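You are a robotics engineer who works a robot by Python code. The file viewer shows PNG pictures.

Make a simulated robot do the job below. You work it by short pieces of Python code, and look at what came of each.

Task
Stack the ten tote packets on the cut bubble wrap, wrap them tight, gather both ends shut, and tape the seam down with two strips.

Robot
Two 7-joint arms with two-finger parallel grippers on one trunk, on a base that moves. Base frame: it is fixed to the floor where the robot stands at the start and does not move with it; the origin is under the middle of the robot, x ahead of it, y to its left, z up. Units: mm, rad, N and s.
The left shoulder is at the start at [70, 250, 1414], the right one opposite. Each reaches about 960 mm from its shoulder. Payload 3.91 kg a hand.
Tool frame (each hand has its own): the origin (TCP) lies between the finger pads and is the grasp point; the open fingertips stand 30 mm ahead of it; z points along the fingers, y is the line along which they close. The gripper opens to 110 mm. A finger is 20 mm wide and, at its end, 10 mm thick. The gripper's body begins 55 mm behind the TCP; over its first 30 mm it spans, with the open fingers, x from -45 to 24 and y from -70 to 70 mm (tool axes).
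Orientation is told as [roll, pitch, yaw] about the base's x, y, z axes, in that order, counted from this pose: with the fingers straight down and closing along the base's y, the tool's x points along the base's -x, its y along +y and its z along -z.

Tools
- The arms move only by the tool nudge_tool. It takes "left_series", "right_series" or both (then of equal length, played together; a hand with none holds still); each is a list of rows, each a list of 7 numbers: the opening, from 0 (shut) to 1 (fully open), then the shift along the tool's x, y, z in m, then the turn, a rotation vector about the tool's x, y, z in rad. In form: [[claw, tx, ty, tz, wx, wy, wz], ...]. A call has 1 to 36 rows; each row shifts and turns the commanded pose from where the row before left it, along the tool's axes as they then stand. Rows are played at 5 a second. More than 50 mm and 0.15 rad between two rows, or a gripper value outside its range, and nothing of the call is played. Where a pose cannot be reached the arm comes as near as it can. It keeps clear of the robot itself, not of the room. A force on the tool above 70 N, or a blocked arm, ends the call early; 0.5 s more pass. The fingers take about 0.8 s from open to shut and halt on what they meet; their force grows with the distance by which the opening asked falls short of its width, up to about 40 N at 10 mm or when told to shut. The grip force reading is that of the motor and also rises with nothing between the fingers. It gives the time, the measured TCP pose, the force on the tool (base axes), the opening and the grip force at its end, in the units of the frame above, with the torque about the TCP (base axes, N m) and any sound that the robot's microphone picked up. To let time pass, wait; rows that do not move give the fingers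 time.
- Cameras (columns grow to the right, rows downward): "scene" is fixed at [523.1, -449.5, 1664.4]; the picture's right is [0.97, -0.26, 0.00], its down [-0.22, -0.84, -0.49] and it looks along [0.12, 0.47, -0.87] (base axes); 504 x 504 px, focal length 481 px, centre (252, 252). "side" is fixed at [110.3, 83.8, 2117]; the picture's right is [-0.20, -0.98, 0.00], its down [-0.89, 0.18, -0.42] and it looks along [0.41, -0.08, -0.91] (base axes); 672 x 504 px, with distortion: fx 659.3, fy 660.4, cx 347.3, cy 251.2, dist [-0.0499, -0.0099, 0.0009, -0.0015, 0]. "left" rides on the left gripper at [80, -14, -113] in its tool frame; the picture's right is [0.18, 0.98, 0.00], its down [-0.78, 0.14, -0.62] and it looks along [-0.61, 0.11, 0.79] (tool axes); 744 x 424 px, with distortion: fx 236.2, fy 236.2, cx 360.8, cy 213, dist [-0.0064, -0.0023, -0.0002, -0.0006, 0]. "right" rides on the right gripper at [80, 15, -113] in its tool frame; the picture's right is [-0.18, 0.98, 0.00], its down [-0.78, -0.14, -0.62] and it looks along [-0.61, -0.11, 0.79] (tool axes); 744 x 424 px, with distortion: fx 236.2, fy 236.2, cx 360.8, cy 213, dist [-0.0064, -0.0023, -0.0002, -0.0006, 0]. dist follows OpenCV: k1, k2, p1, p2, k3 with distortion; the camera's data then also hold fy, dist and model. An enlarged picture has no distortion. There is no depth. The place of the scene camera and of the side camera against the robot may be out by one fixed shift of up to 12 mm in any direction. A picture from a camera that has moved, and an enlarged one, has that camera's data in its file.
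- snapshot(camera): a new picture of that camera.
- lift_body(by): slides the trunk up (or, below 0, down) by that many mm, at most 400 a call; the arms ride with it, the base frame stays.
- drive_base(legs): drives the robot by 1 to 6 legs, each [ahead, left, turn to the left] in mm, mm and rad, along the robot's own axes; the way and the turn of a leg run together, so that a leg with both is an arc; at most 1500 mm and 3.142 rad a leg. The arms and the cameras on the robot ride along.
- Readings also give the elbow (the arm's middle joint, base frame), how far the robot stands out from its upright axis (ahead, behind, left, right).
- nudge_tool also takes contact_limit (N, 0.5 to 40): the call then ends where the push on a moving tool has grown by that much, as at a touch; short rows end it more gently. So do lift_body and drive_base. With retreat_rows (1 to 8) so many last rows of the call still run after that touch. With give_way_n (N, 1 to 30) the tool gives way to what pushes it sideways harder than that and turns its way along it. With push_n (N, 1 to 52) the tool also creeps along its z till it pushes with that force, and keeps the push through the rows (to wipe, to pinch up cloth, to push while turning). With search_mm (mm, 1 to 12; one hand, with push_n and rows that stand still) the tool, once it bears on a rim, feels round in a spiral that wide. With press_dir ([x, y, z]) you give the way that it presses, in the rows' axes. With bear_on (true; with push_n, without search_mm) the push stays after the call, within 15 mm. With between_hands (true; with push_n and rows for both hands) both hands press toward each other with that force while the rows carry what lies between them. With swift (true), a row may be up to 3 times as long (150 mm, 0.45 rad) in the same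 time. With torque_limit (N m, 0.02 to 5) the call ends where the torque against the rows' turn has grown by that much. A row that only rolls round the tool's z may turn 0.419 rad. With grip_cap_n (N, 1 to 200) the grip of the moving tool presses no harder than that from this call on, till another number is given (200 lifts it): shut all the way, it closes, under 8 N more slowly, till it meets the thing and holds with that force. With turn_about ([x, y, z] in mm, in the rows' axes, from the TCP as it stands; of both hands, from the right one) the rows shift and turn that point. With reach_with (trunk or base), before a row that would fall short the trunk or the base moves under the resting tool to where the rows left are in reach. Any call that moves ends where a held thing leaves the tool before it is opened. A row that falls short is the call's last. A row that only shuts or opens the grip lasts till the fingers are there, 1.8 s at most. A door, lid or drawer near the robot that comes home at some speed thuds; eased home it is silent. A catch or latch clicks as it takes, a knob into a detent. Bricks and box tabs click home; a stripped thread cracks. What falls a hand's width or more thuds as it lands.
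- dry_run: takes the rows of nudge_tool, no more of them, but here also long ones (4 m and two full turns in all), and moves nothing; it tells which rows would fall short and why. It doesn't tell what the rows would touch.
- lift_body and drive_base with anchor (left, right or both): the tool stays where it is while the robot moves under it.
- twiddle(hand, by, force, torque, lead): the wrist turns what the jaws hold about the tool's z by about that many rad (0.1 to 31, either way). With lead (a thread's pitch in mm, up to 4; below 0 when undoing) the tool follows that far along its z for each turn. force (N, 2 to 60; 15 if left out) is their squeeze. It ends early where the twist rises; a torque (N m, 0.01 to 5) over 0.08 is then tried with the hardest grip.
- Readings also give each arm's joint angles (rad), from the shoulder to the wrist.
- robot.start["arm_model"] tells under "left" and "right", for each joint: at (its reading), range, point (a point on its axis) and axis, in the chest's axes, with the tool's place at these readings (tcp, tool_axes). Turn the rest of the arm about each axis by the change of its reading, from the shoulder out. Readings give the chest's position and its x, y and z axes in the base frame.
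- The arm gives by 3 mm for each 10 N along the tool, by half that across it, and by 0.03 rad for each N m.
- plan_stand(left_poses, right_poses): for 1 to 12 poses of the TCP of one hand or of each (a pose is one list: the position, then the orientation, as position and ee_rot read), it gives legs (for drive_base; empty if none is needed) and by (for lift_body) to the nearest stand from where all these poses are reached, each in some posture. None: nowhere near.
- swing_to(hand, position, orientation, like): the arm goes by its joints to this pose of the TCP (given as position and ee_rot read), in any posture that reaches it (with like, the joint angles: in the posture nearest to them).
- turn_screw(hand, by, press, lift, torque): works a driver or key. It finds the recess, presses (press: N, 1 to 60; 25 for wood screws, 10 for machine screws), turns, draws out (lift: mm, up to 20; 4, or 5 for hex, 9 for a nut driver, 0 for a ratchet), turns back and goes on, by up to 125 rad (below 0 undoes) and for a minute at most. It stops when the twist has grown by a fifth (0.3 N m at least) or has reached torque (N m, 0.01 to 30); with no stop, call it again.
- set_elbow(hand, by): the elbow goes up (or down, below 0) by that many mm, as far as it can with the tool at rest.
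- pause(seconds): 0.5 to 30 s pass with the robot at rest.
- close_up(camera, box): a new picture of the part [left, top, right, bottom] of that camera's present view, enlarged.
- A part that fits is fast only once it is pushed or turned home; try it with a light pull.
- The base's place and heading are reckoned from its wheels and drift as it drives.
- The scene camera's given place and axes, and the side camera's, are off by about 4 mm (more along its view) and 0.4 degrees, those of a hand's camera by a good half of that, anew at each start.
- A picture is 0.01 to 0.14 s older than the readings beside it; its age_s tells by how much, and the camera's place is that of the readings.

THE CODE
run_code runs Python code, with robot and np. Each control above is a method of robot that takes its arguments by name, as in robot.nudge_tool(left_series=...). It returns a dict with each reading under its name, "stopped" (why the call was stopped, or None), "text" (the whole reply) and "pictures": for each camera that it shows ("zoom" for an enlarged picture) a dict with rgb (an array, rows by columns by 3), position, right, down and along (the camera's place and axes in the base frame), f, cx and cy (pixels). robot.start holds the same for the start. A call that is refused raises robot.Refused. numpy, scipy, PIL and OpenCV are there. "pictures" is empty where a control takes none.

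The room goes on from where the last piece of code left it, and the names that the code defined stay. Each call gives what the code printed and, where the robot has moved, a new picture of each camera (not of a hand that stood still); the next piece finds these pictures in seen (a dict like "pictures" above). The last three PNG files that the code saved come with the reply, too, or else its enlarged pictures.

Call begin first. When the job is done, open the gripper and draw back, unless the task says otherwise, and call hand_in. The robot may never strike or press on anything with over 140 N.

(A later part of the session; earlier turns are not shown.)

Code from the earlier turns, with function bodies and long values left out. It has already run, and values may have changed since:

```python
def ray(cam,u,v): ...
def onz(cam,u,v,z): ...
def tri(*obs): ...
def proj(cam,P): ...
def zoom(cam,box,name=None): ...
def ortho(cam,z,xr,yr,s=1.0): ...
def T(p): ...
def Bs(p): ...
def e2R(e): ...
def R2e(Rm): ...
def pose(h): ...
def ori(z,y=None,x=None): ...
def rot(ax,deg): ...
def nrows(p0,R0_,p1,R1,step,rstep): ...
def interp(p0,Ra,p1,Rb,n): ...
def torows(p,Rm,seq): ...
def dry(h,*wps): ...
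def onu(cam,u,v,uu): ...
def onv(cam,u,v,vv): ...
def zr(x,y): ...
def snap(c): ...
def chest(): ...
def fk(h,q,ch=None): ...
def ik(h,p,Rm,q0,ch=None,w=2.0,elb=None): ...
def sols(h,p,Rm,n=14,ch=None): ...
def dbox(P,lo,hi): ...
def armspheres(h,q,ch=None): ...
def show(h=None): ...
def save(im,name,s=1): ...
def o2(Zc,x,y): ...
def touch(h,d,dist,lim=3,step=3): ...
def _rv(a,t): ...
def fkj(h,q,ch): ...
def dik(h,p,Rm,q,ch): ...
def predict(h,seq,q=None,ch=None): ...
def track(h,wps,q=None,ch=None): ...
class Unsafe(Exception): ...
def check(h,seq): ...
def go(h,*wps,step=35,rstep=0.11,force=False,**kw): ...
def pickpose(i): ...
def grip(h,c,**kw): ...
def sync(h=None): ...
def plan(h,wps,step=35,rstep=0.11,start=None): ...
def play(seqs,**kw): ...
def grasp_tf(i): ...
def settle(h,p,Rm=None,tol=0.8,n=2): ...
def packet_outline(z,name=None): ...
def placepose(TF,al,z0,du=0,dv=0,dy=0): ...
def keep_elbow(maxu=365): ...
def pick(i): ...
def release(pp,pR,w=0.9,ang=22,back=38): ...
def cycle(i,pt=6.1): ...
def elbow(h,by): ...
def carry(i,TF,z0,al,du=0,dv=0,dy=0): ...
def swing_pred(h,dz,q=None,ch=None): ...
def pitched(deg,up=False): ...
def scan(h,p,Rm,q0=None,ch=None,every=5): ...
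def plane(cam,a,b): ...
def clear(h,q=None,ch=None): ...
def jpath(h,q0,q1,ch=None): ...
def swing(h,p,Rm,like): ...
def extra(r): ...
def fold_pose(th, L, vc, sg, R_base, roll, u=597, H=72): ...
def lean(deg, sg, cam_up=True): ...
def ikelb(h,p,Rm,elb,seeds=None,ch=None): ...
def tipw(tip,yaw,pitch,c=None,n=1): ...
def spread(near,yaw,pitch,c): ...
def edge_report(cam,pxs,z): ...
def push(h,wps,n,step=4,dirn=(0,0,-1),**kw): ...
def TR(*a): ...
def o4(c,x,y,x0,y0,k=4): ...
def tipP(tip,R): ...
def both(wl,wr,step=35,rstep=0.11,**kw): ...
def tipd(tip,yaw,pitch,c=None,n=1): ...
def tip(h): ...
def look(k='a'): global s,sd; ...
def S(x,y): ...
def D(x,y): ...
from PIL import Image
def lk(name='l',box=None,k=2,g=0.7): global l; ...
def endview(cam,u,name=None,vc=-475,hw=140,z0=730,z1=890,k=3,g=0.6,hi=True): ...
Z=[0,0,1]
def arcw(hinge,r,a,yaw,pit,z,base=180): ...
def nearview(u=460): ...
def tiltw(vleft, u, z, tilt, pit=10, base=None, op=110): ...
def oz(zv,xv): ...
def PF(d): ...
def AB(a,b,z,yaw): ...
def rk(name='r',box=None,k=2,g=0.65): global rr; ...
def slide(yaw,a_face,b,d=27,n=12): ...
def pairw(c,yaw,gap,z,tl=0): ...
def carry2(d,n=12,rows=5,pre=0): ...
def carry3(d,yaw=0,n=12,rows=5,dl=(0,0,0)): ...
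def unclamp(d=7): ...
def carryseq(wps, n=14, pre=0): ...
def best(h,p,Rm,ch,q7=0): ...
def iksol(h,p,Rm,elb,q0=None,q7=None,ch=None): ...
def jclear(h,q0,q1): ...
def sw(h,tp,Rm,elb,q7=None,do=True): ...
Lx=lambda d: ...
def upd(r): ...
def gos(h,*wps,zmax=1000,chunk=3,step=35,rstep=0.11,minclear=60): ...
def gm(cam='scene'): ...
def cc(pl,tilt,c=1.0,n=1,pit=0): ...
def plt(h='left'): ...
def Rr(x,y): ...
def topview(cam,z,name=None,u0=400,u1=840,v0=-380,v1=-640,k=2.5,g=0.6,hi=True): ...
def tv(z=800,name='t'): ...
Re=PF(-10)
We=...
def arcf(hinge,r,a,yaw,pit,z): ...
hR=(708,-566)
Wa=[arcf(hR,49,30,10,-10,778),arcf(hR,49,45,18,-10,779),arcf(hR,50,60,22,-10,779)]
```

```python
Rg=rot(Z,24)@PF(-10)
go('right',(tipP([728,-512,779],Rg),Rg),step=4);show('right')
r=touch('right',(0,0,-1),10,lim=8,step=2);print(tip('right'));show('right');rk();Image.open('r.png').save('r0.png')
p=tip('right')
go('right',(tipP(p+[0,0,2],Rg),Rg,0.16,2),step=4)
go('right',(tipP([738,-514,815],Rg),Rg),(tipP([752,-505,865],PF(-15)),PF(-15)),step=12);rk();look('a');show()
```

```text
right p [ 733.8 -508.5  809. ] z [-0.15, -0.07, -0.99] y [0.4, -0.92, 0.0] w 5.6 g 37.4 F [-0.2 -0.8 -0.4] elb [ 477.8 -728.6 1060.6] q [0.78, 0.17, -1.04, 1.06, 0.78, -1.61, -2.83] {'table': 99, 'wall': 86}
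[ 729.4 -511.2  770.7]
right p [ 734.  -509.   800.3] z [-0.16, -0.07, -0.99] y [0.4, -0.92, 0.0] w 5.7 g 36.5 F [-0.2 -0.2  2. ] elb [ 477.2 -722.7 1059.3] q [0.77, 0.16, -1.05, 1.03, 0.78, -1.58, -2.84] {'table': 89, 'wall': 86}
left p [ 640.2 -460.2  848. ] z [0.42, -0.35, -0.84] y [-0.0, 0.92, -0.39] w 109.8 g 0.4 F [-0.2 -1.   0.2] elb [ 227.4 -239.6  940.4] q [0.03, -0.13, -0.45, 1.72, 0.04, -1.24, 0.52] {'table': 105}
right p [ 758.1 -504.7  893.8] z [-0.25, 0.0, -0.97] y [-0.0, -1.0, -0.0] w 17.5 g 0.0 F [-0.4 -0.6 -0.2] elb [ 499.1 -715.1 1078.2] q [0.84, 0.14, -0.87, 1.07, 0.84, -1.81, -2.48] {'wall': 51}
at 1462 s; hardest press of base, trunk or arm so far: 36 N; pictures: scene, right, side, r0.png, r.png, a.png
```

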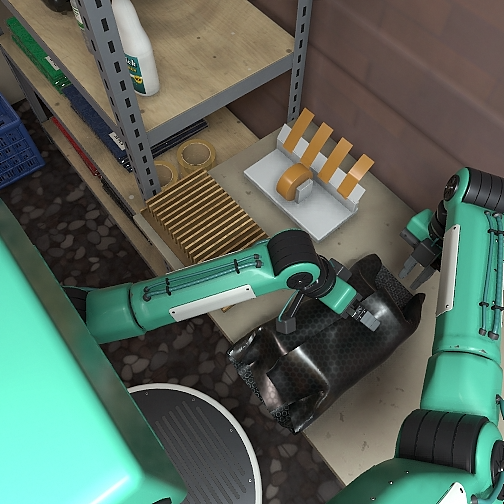

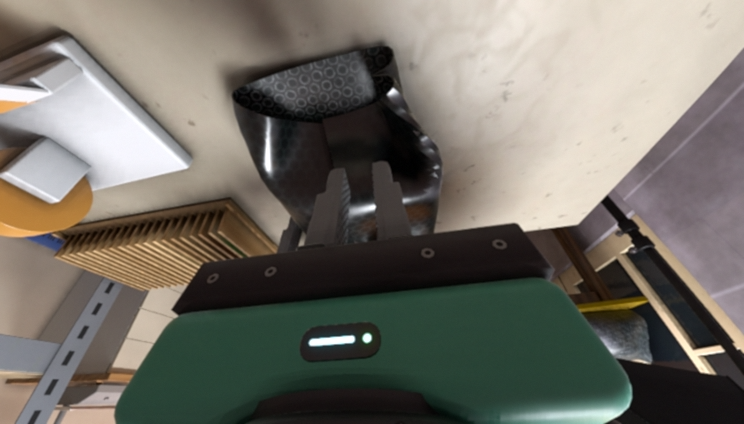

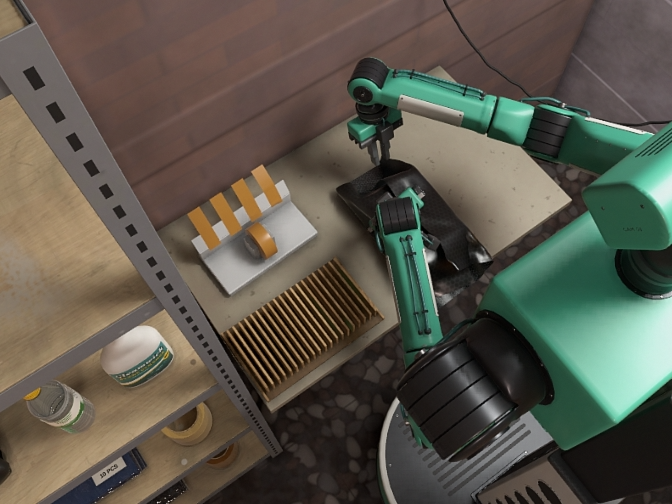

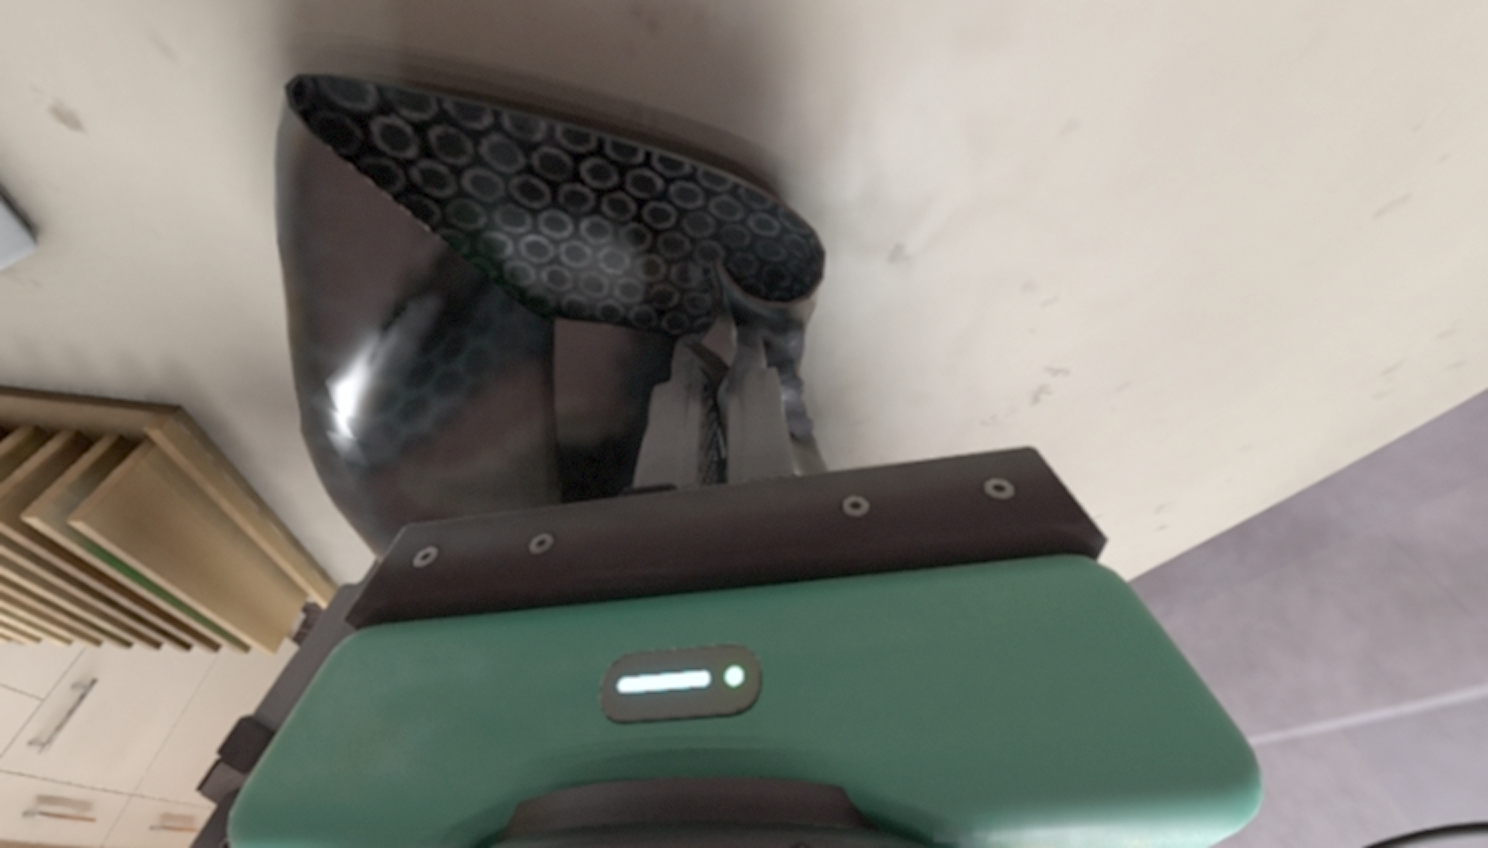

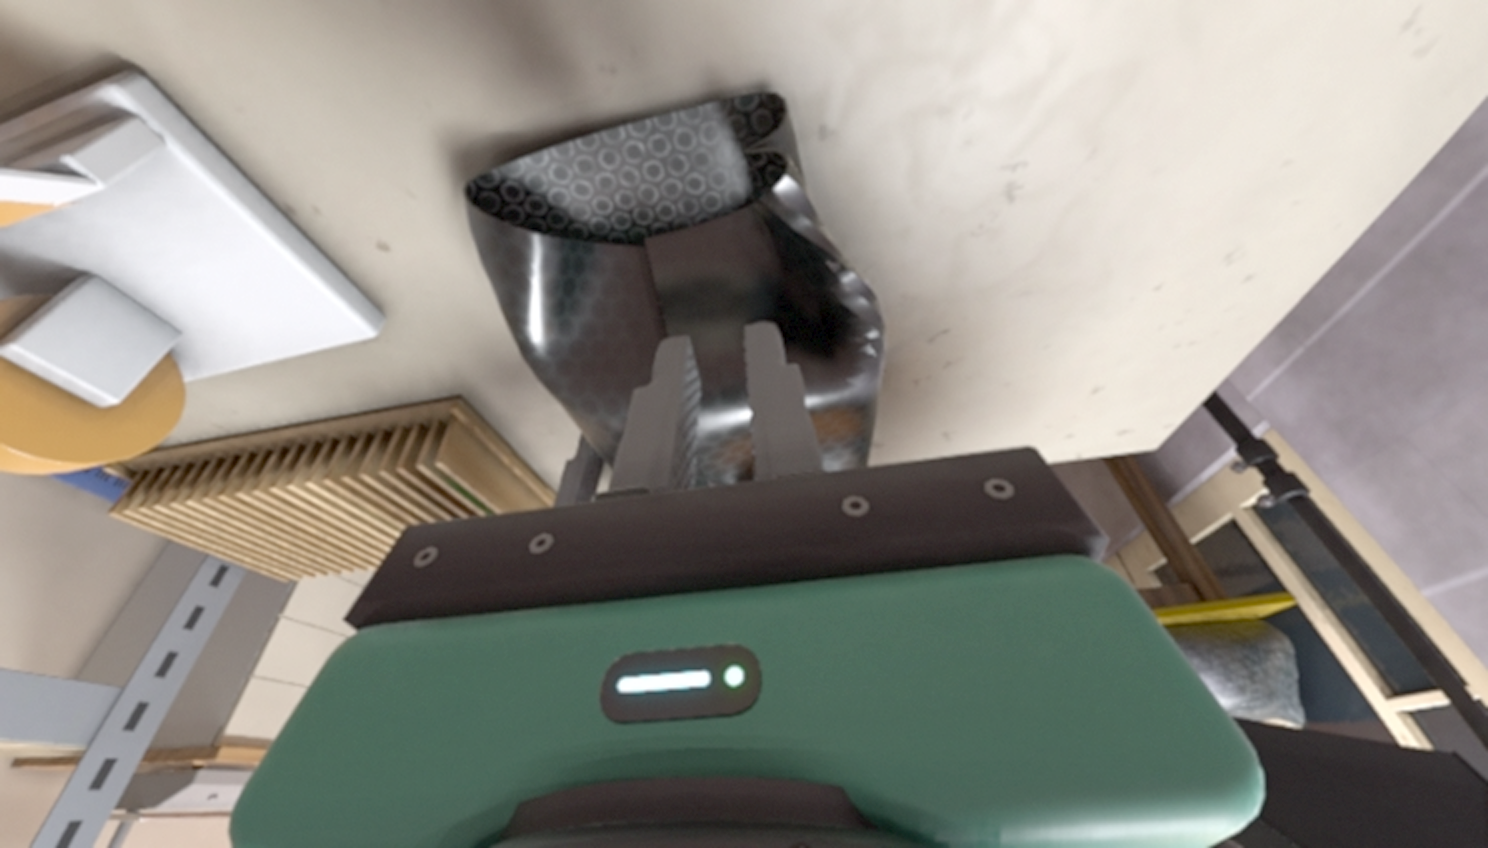

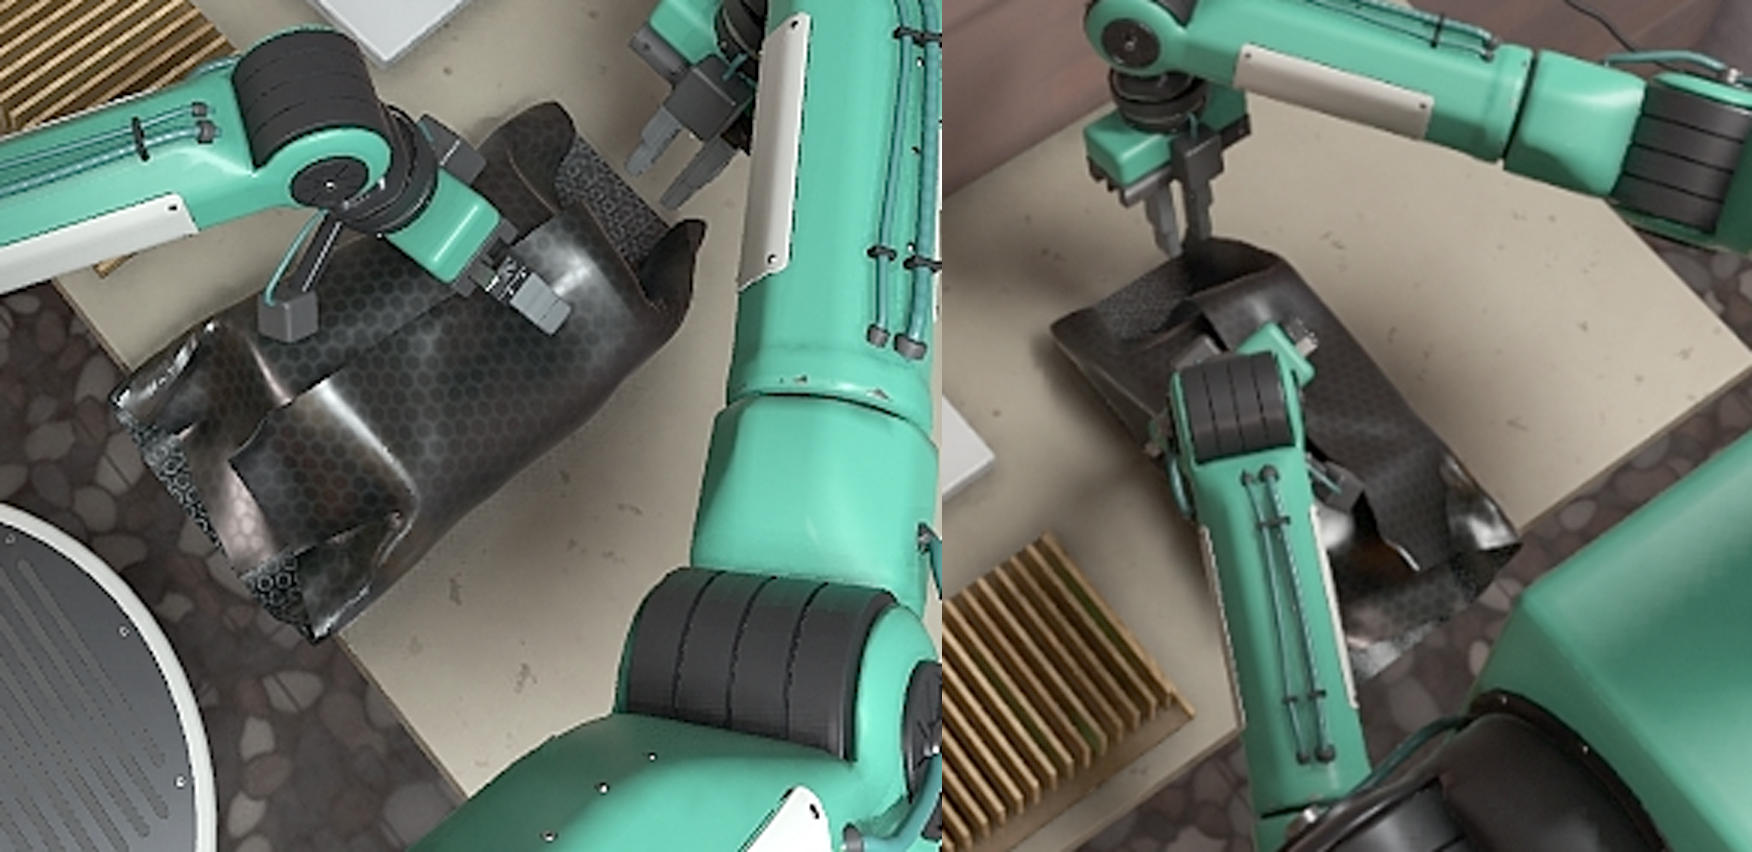

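```python
We=[(tipP([757,-412,862],Re),Re,0.62,3),(tipP([750,-412,825],Re),Re),(tipP([740,-413,797],Re),Re),(tipP([730,-414,780],Re),Re)]
track('right',We)
gos('right',We[0],step=25,chunk=8,zmax=1130);rk();Image.open('r.png').save('r0.png')
r=go('right',*We[1:],step=5,contact_limit=7);print(tip('right'));show();rk();look('a')
```

```text
[ 762.2 -412.   891.5] err 0.0 [0.88, -0.04, -0.93, 0.93, 0.76, -1.71, -2.41] elb [ 509.5 -647.6 1092.1] wr [ 795.2 -412.1 1078.7] {'wall': 51}
   [ 755.2 -412.   854.5] err 0.0 [0.85, -0.05, -0.95, 0.87, 0.74, -1.64, -2.43] elb [ 501.  -642.7 1082.2] wr [ 788.2 -412.1 1041.7] {'wall': 56}
   [ 745.2 -413.   826.5] err 0.0 [0.82, -0.05, -0.96, 0.85, 0.73, -1.59, -2.44] elb [ 492.5 -641.6 1072.3] wr [ 778.2 -413.1 1013.7] {'table': 114, 'wall': 69}
   [ 735.2 -414.   809.5] err 0.0 [0.79, -0.05, -0.97, 0.85, 0.72, -1.56, -2.44] elb [ 485.2 -643.5 1064. ] wr [ 768.2 -414.1  996.7] {'table': 97, 'wall': 79}
[ 728.9 -414.   777.2]
left p [ 639.5 -460.2  847.7] z [0.42, -0.35, -0.84] y [-0.0, 0.92, -0.39] w 109.8 g 0.4 F [-0.7  0.2  0.5] elb [ 227.4 -239.6  940.4] q [0.03, -0.13, -0.45, 1.72, 0.04, -1.24, 0.52] {'table': 105}
right p [ 734.1 -414.   806.7] z [-0.17, -0.0, -0.98] y [0.0, -1.0, 0.0] w 67.8 g 0.0 F [-0.  -0.3 -1. ] elb [ 482.  -642.9 1063. ] q [0.78, -0.04, -0.97, 0.87, 0.72, -1.57, -2.43] {'table': 96, 'wall': 82}
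at 1468 s; hardest press of base, trunk or arm so far: 36 N; pictures: scene, right, side, r0.png, r.png, a.png
```

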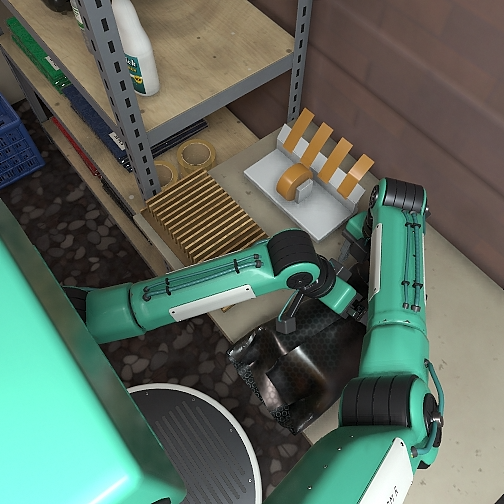

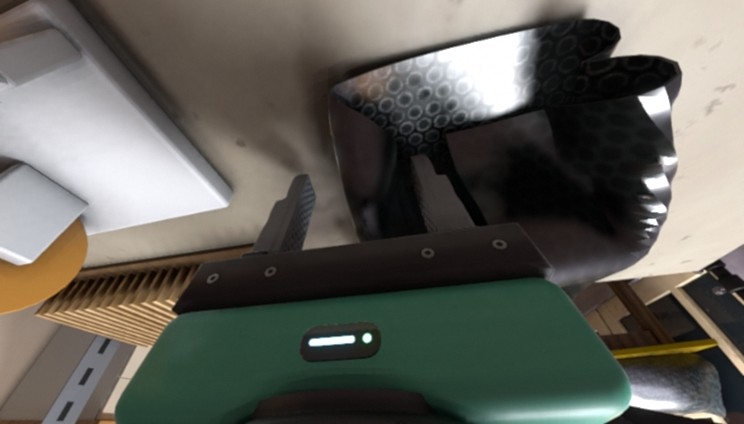

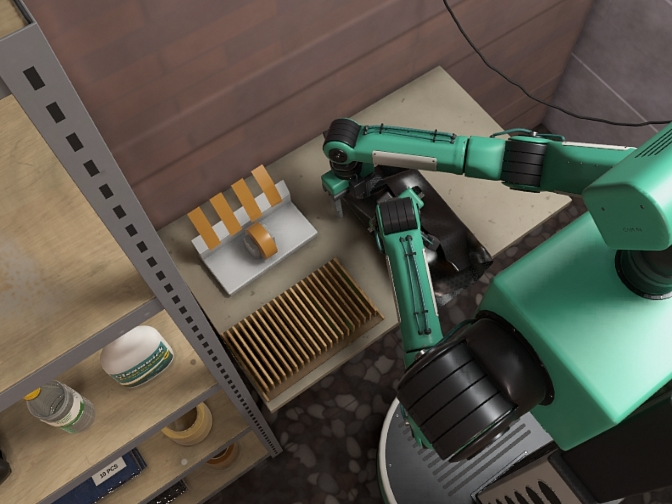

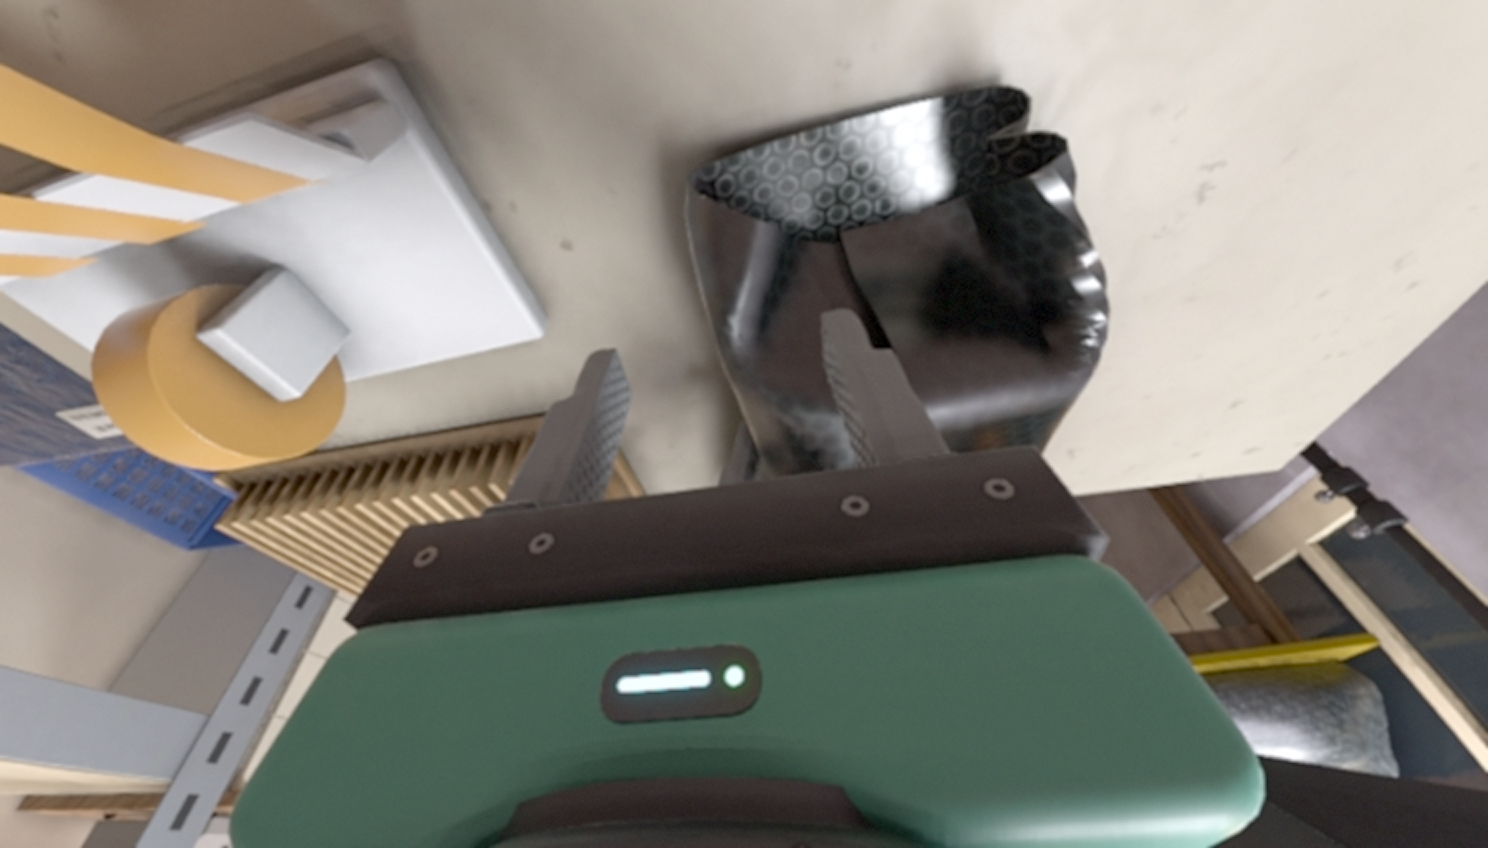

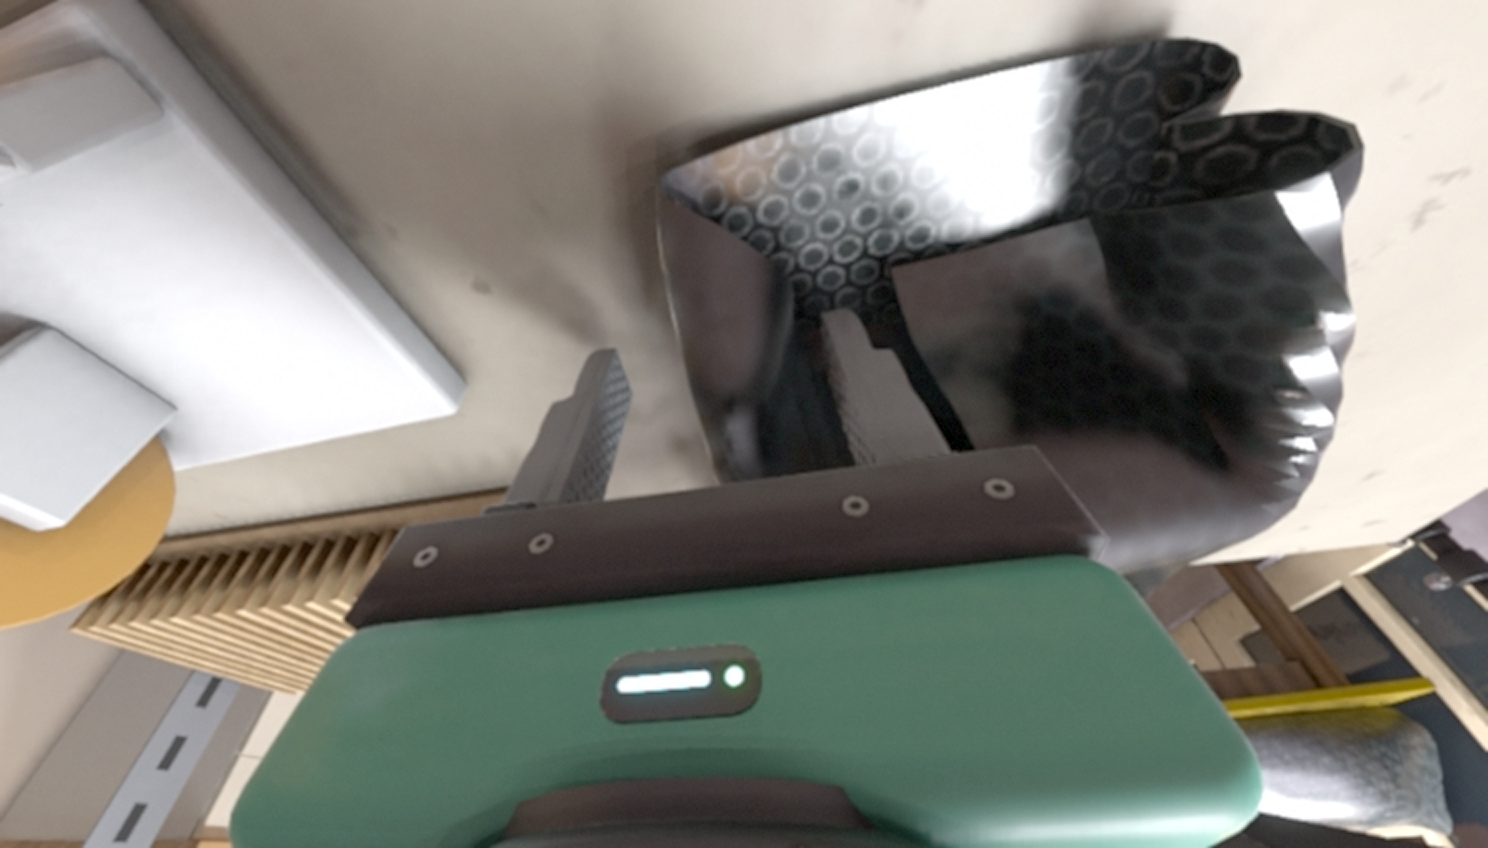

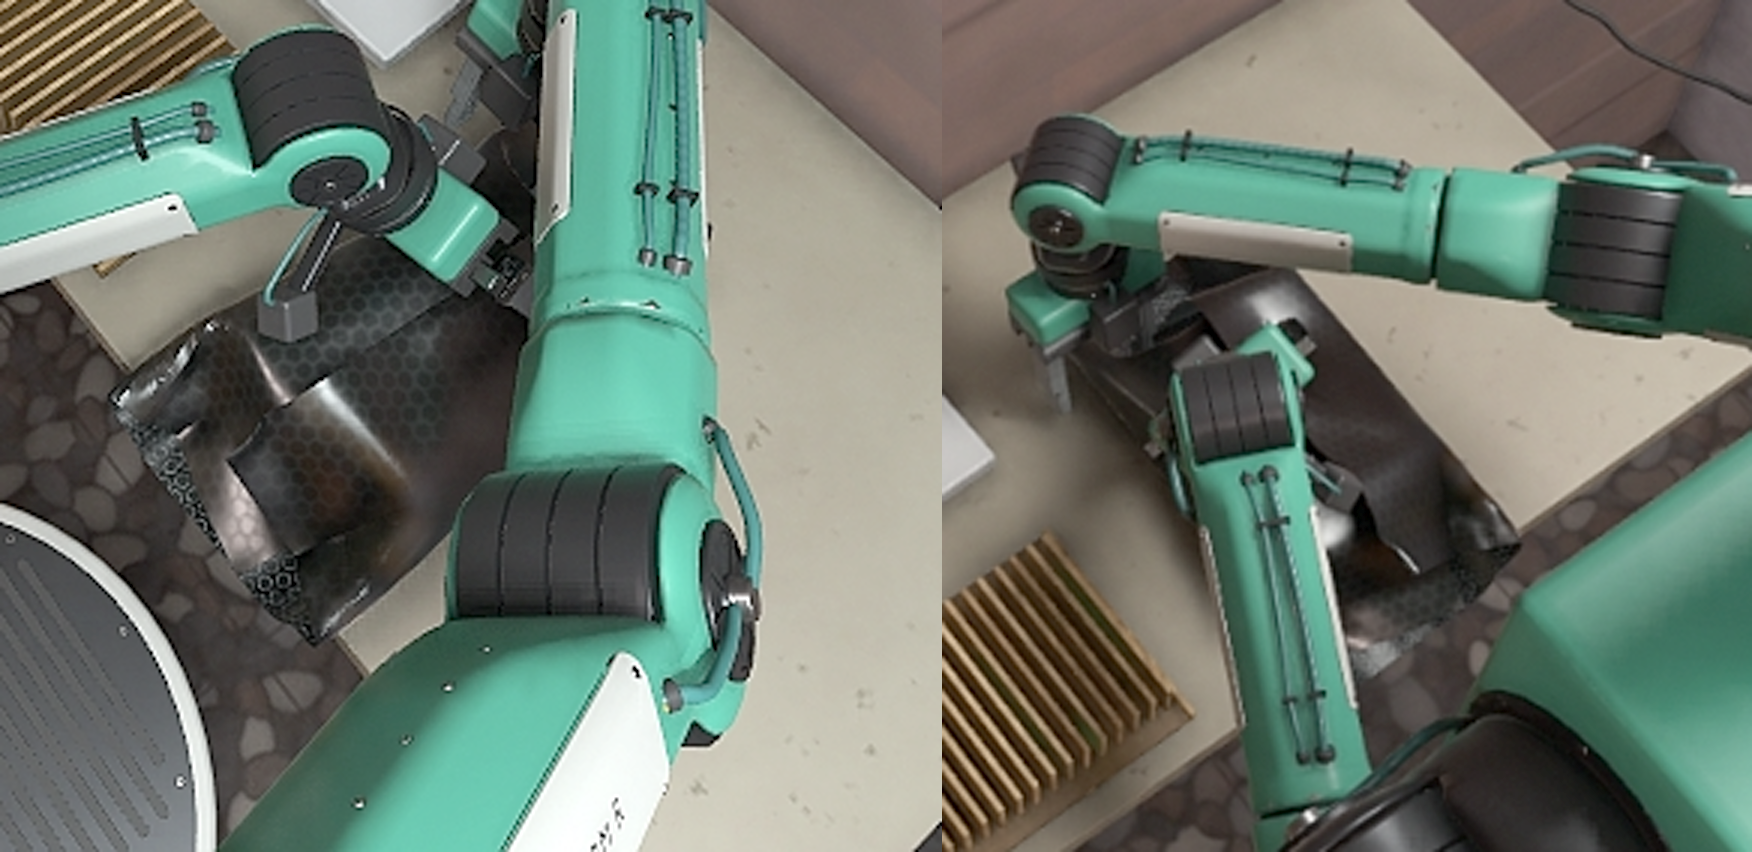

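```python
go('right',(tipP([729,-424,777],Re),Re,0.3,2),(tipP([729,-428,777],Re),Re,0.0,2),step=10);grip('right',0);show('right');rk();Image.open('r.png').save('r0.png')
grip('right',0.36)
go('right',(tipP([750,-425,774],Re),Re),step=8);rk();show('right')
```

```text
right p [ 734.3 -428.4  805.8] z [-0.18, 0.0, -0.98] y [0.0, -1.0, -0.0] w 7.4 g 5.2 F [0.3 1.3 0.1] elb [ 480.5 -656.9 1061. ] q [0.78, -0.01, -0.96, 0.9, 0.73, -1.58, -2.44] {'table': 96, 'wall': 81}
right p [ 755.2 -425.1  802.4] z [-0.17, 0.0, -0.99] y [0.0, -1.0, -0.0] w 39.3 g 0.1 F [0.5 0.4 0.2] elb [ 490.1 -640.  1072.1] q [0.82, -0.06, -0.96, 0.77, 0.73, -1.53, -2.49] {'table': 94, 'wall': 62}
at 1471 s; hardest press of base, trunk or arm so far: 36 N; pictures: scene, right, side, r0.png, r.png
```

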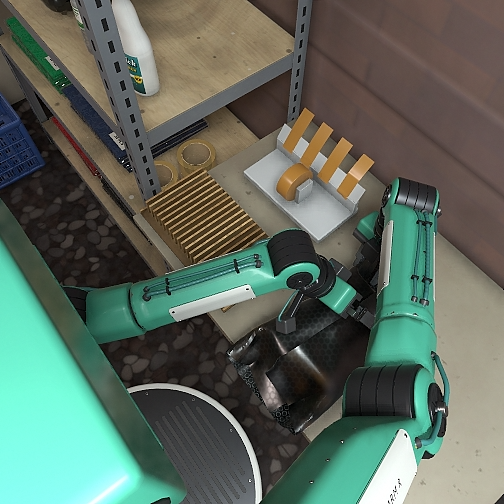

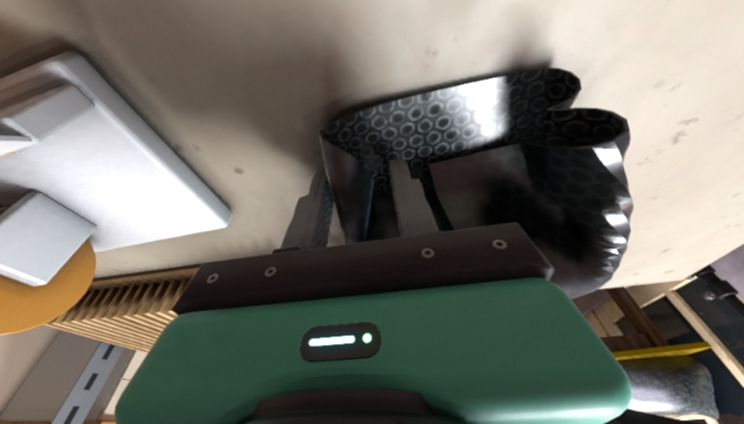

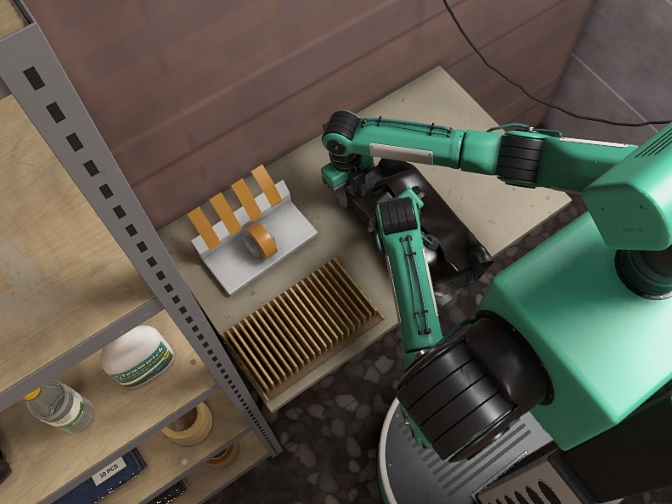

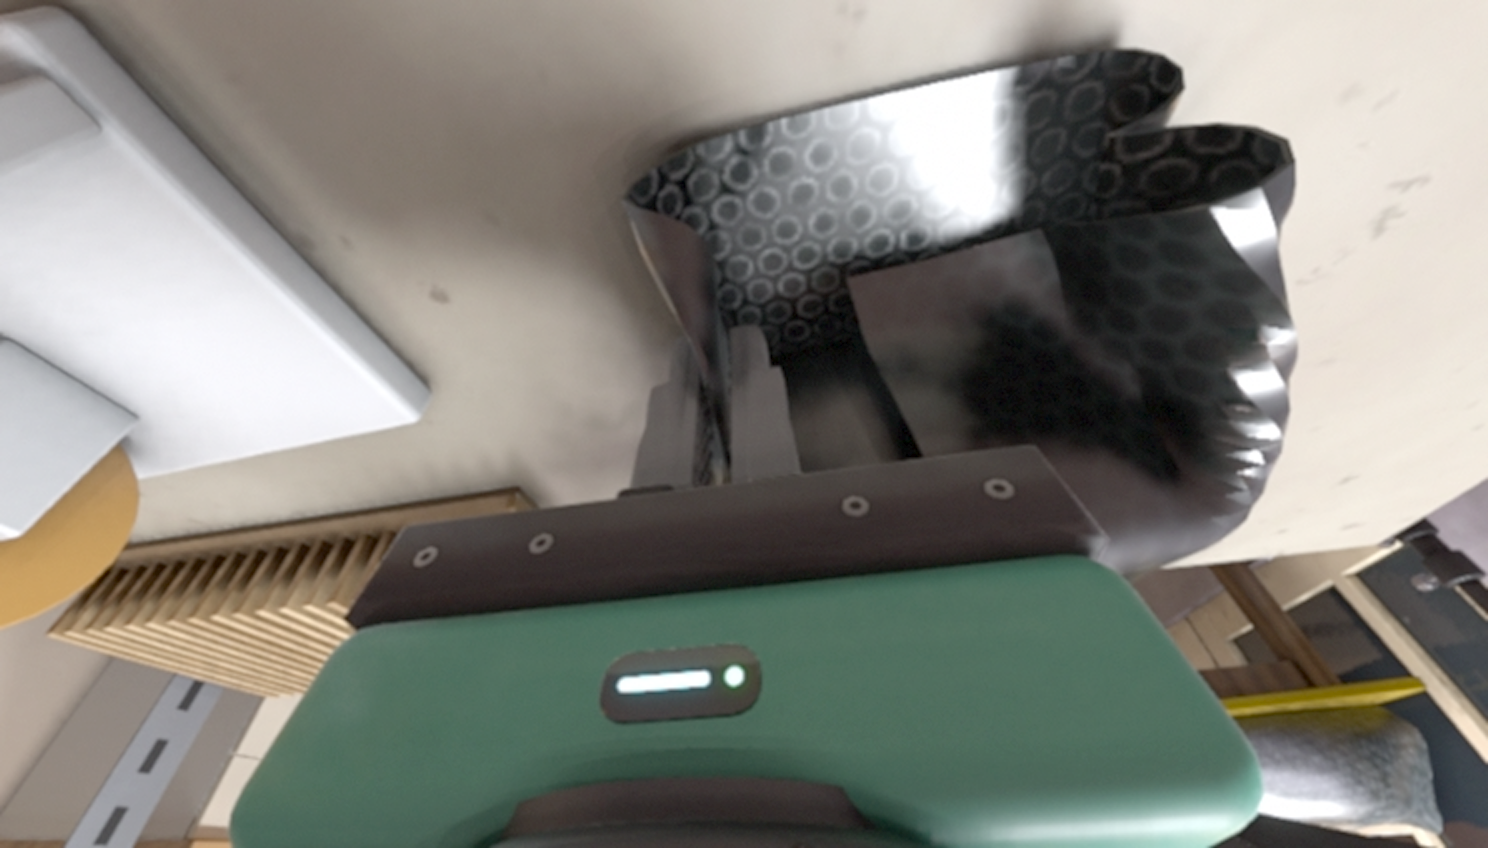

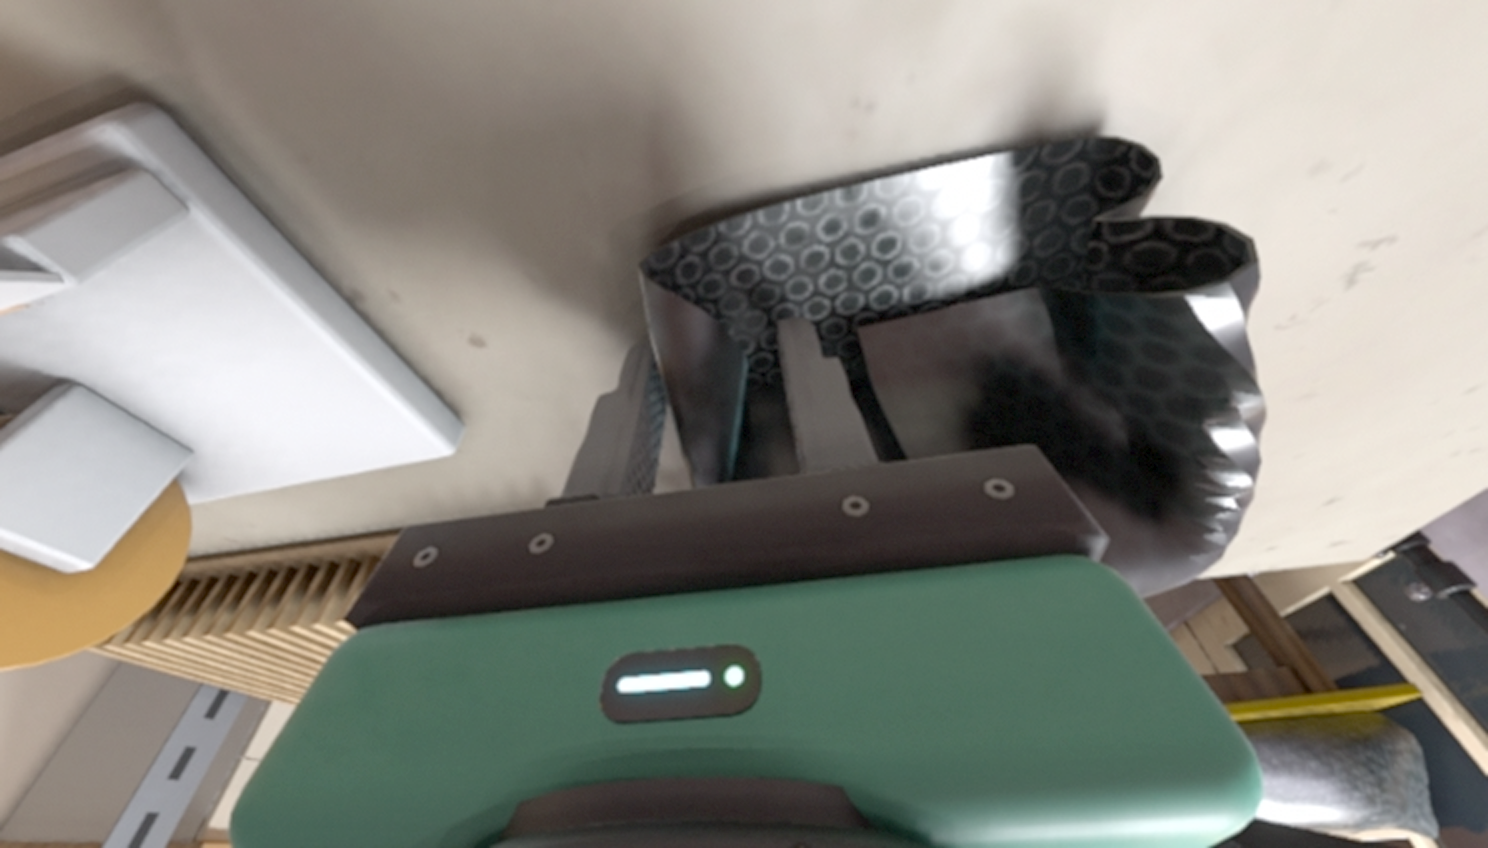

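```python
def arcg(hinge,r,a,yaw,pit,z):
    t=np.radians(a);R=PF(pit)@rot([0,0,1],-yaw);return (tipP([hinge[0]+r*np.cos(t),hinge[1]+r*np.sin(t),z],R),R)
print(np.round(arcg((0,0),1,0,-40,-18,0)[1],2))
hL=(705,-421)
Wa=[arcg(hL,47,-25,-15,-13,775),arcg(hL,48,-45,-30,-17,776),arcg(hL,52,-62,-42,-20,776)]
track('right',Wa)
go('right',(tipP([750,-428,773],Re),Re,0.0,3),step=10);grip('right',0);upd(robot.pause(seconds=0.6));show('right');rk();Image.open('r.png').save('r0.png')
r=go('right',*Wa,step=5,rstep=0.07);show();rk();look('a')
```

```text
[[ 0.7 -0.6 -0.3]
 [-0.6 -0.8  0. ]
 [-0.2  0.2 -0.9]]
   [ 754.3 -440.9  804.2] err 0.2 [0.83, -0.06, -0.91, 0.71, 0.73, -1.57, -2.28] elb [ 495.2 -637.4 1076.2] wr [ 797.  -440.8  989.3] {'table': 88, 'wall': 61}
   [ 747.7 -454.9  804.7] err 0.2 [0.82, -0.06, -0.86, 0.69, 0.73, -1.63, -2.06] elb [ 494.6 -639.6 1075.1] wr [ 803.3 -454.8  986.4] {'table': 82, 'wall': 65}
   [ 739.7 -466.9  804.2] err 0.0 [0.81, -0.05, -0.83, 0.7, 0.72, -1.68, -1.87] elb [ 491.6 -644.4 1071.1] wr [ 804.7 -467.   982.7] {'table': 76, 'wall': 80}
right p [ 754.9 -427.7  803.3] z [-0.17, 0.0, -0.99] y [0.0, -1.0, -0.0] w 6.3 g 14.1 F [-0.8  0.2 -0.4] elb [ 490.3 -644.4 1071.2] q [0.82, -0.05, -0.96, 0.78, 0.73, -1.53, -2.49] {'table': 93, 'wall': 62}
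left p [ 639.4 -460.6  847.7] z [0.42, -0.35, -0.83] y [-0.0, 0.92, -0.39] w 109.8 g 0.1 F [ 0.1 -0.3 -1. ] elb [ 227.4 -239.6  940.4] q [0.03, -0.13, -0.45, 1.72, 0.04, -1.24, 0.52] {'table': 105}
right p [ 739.3 -468.4  804. ] z [-0.34, 0.0, -0.94] y [-0.63, -0.74, 0.23] w 6.3 g 13.0 F [0.6 0.4 0.1] elb [ 487.7 -650.1 1065.6] q [0.8, -0.04, -0.82, 0.74, 0.72, -1.69, -1.86] {'table': 79, 'wall': 92}
at 1475 s; hardest press of base, trunk or arm so far: 36 N; pictures: scene, right, side, r0.png, r.png, a.png
```

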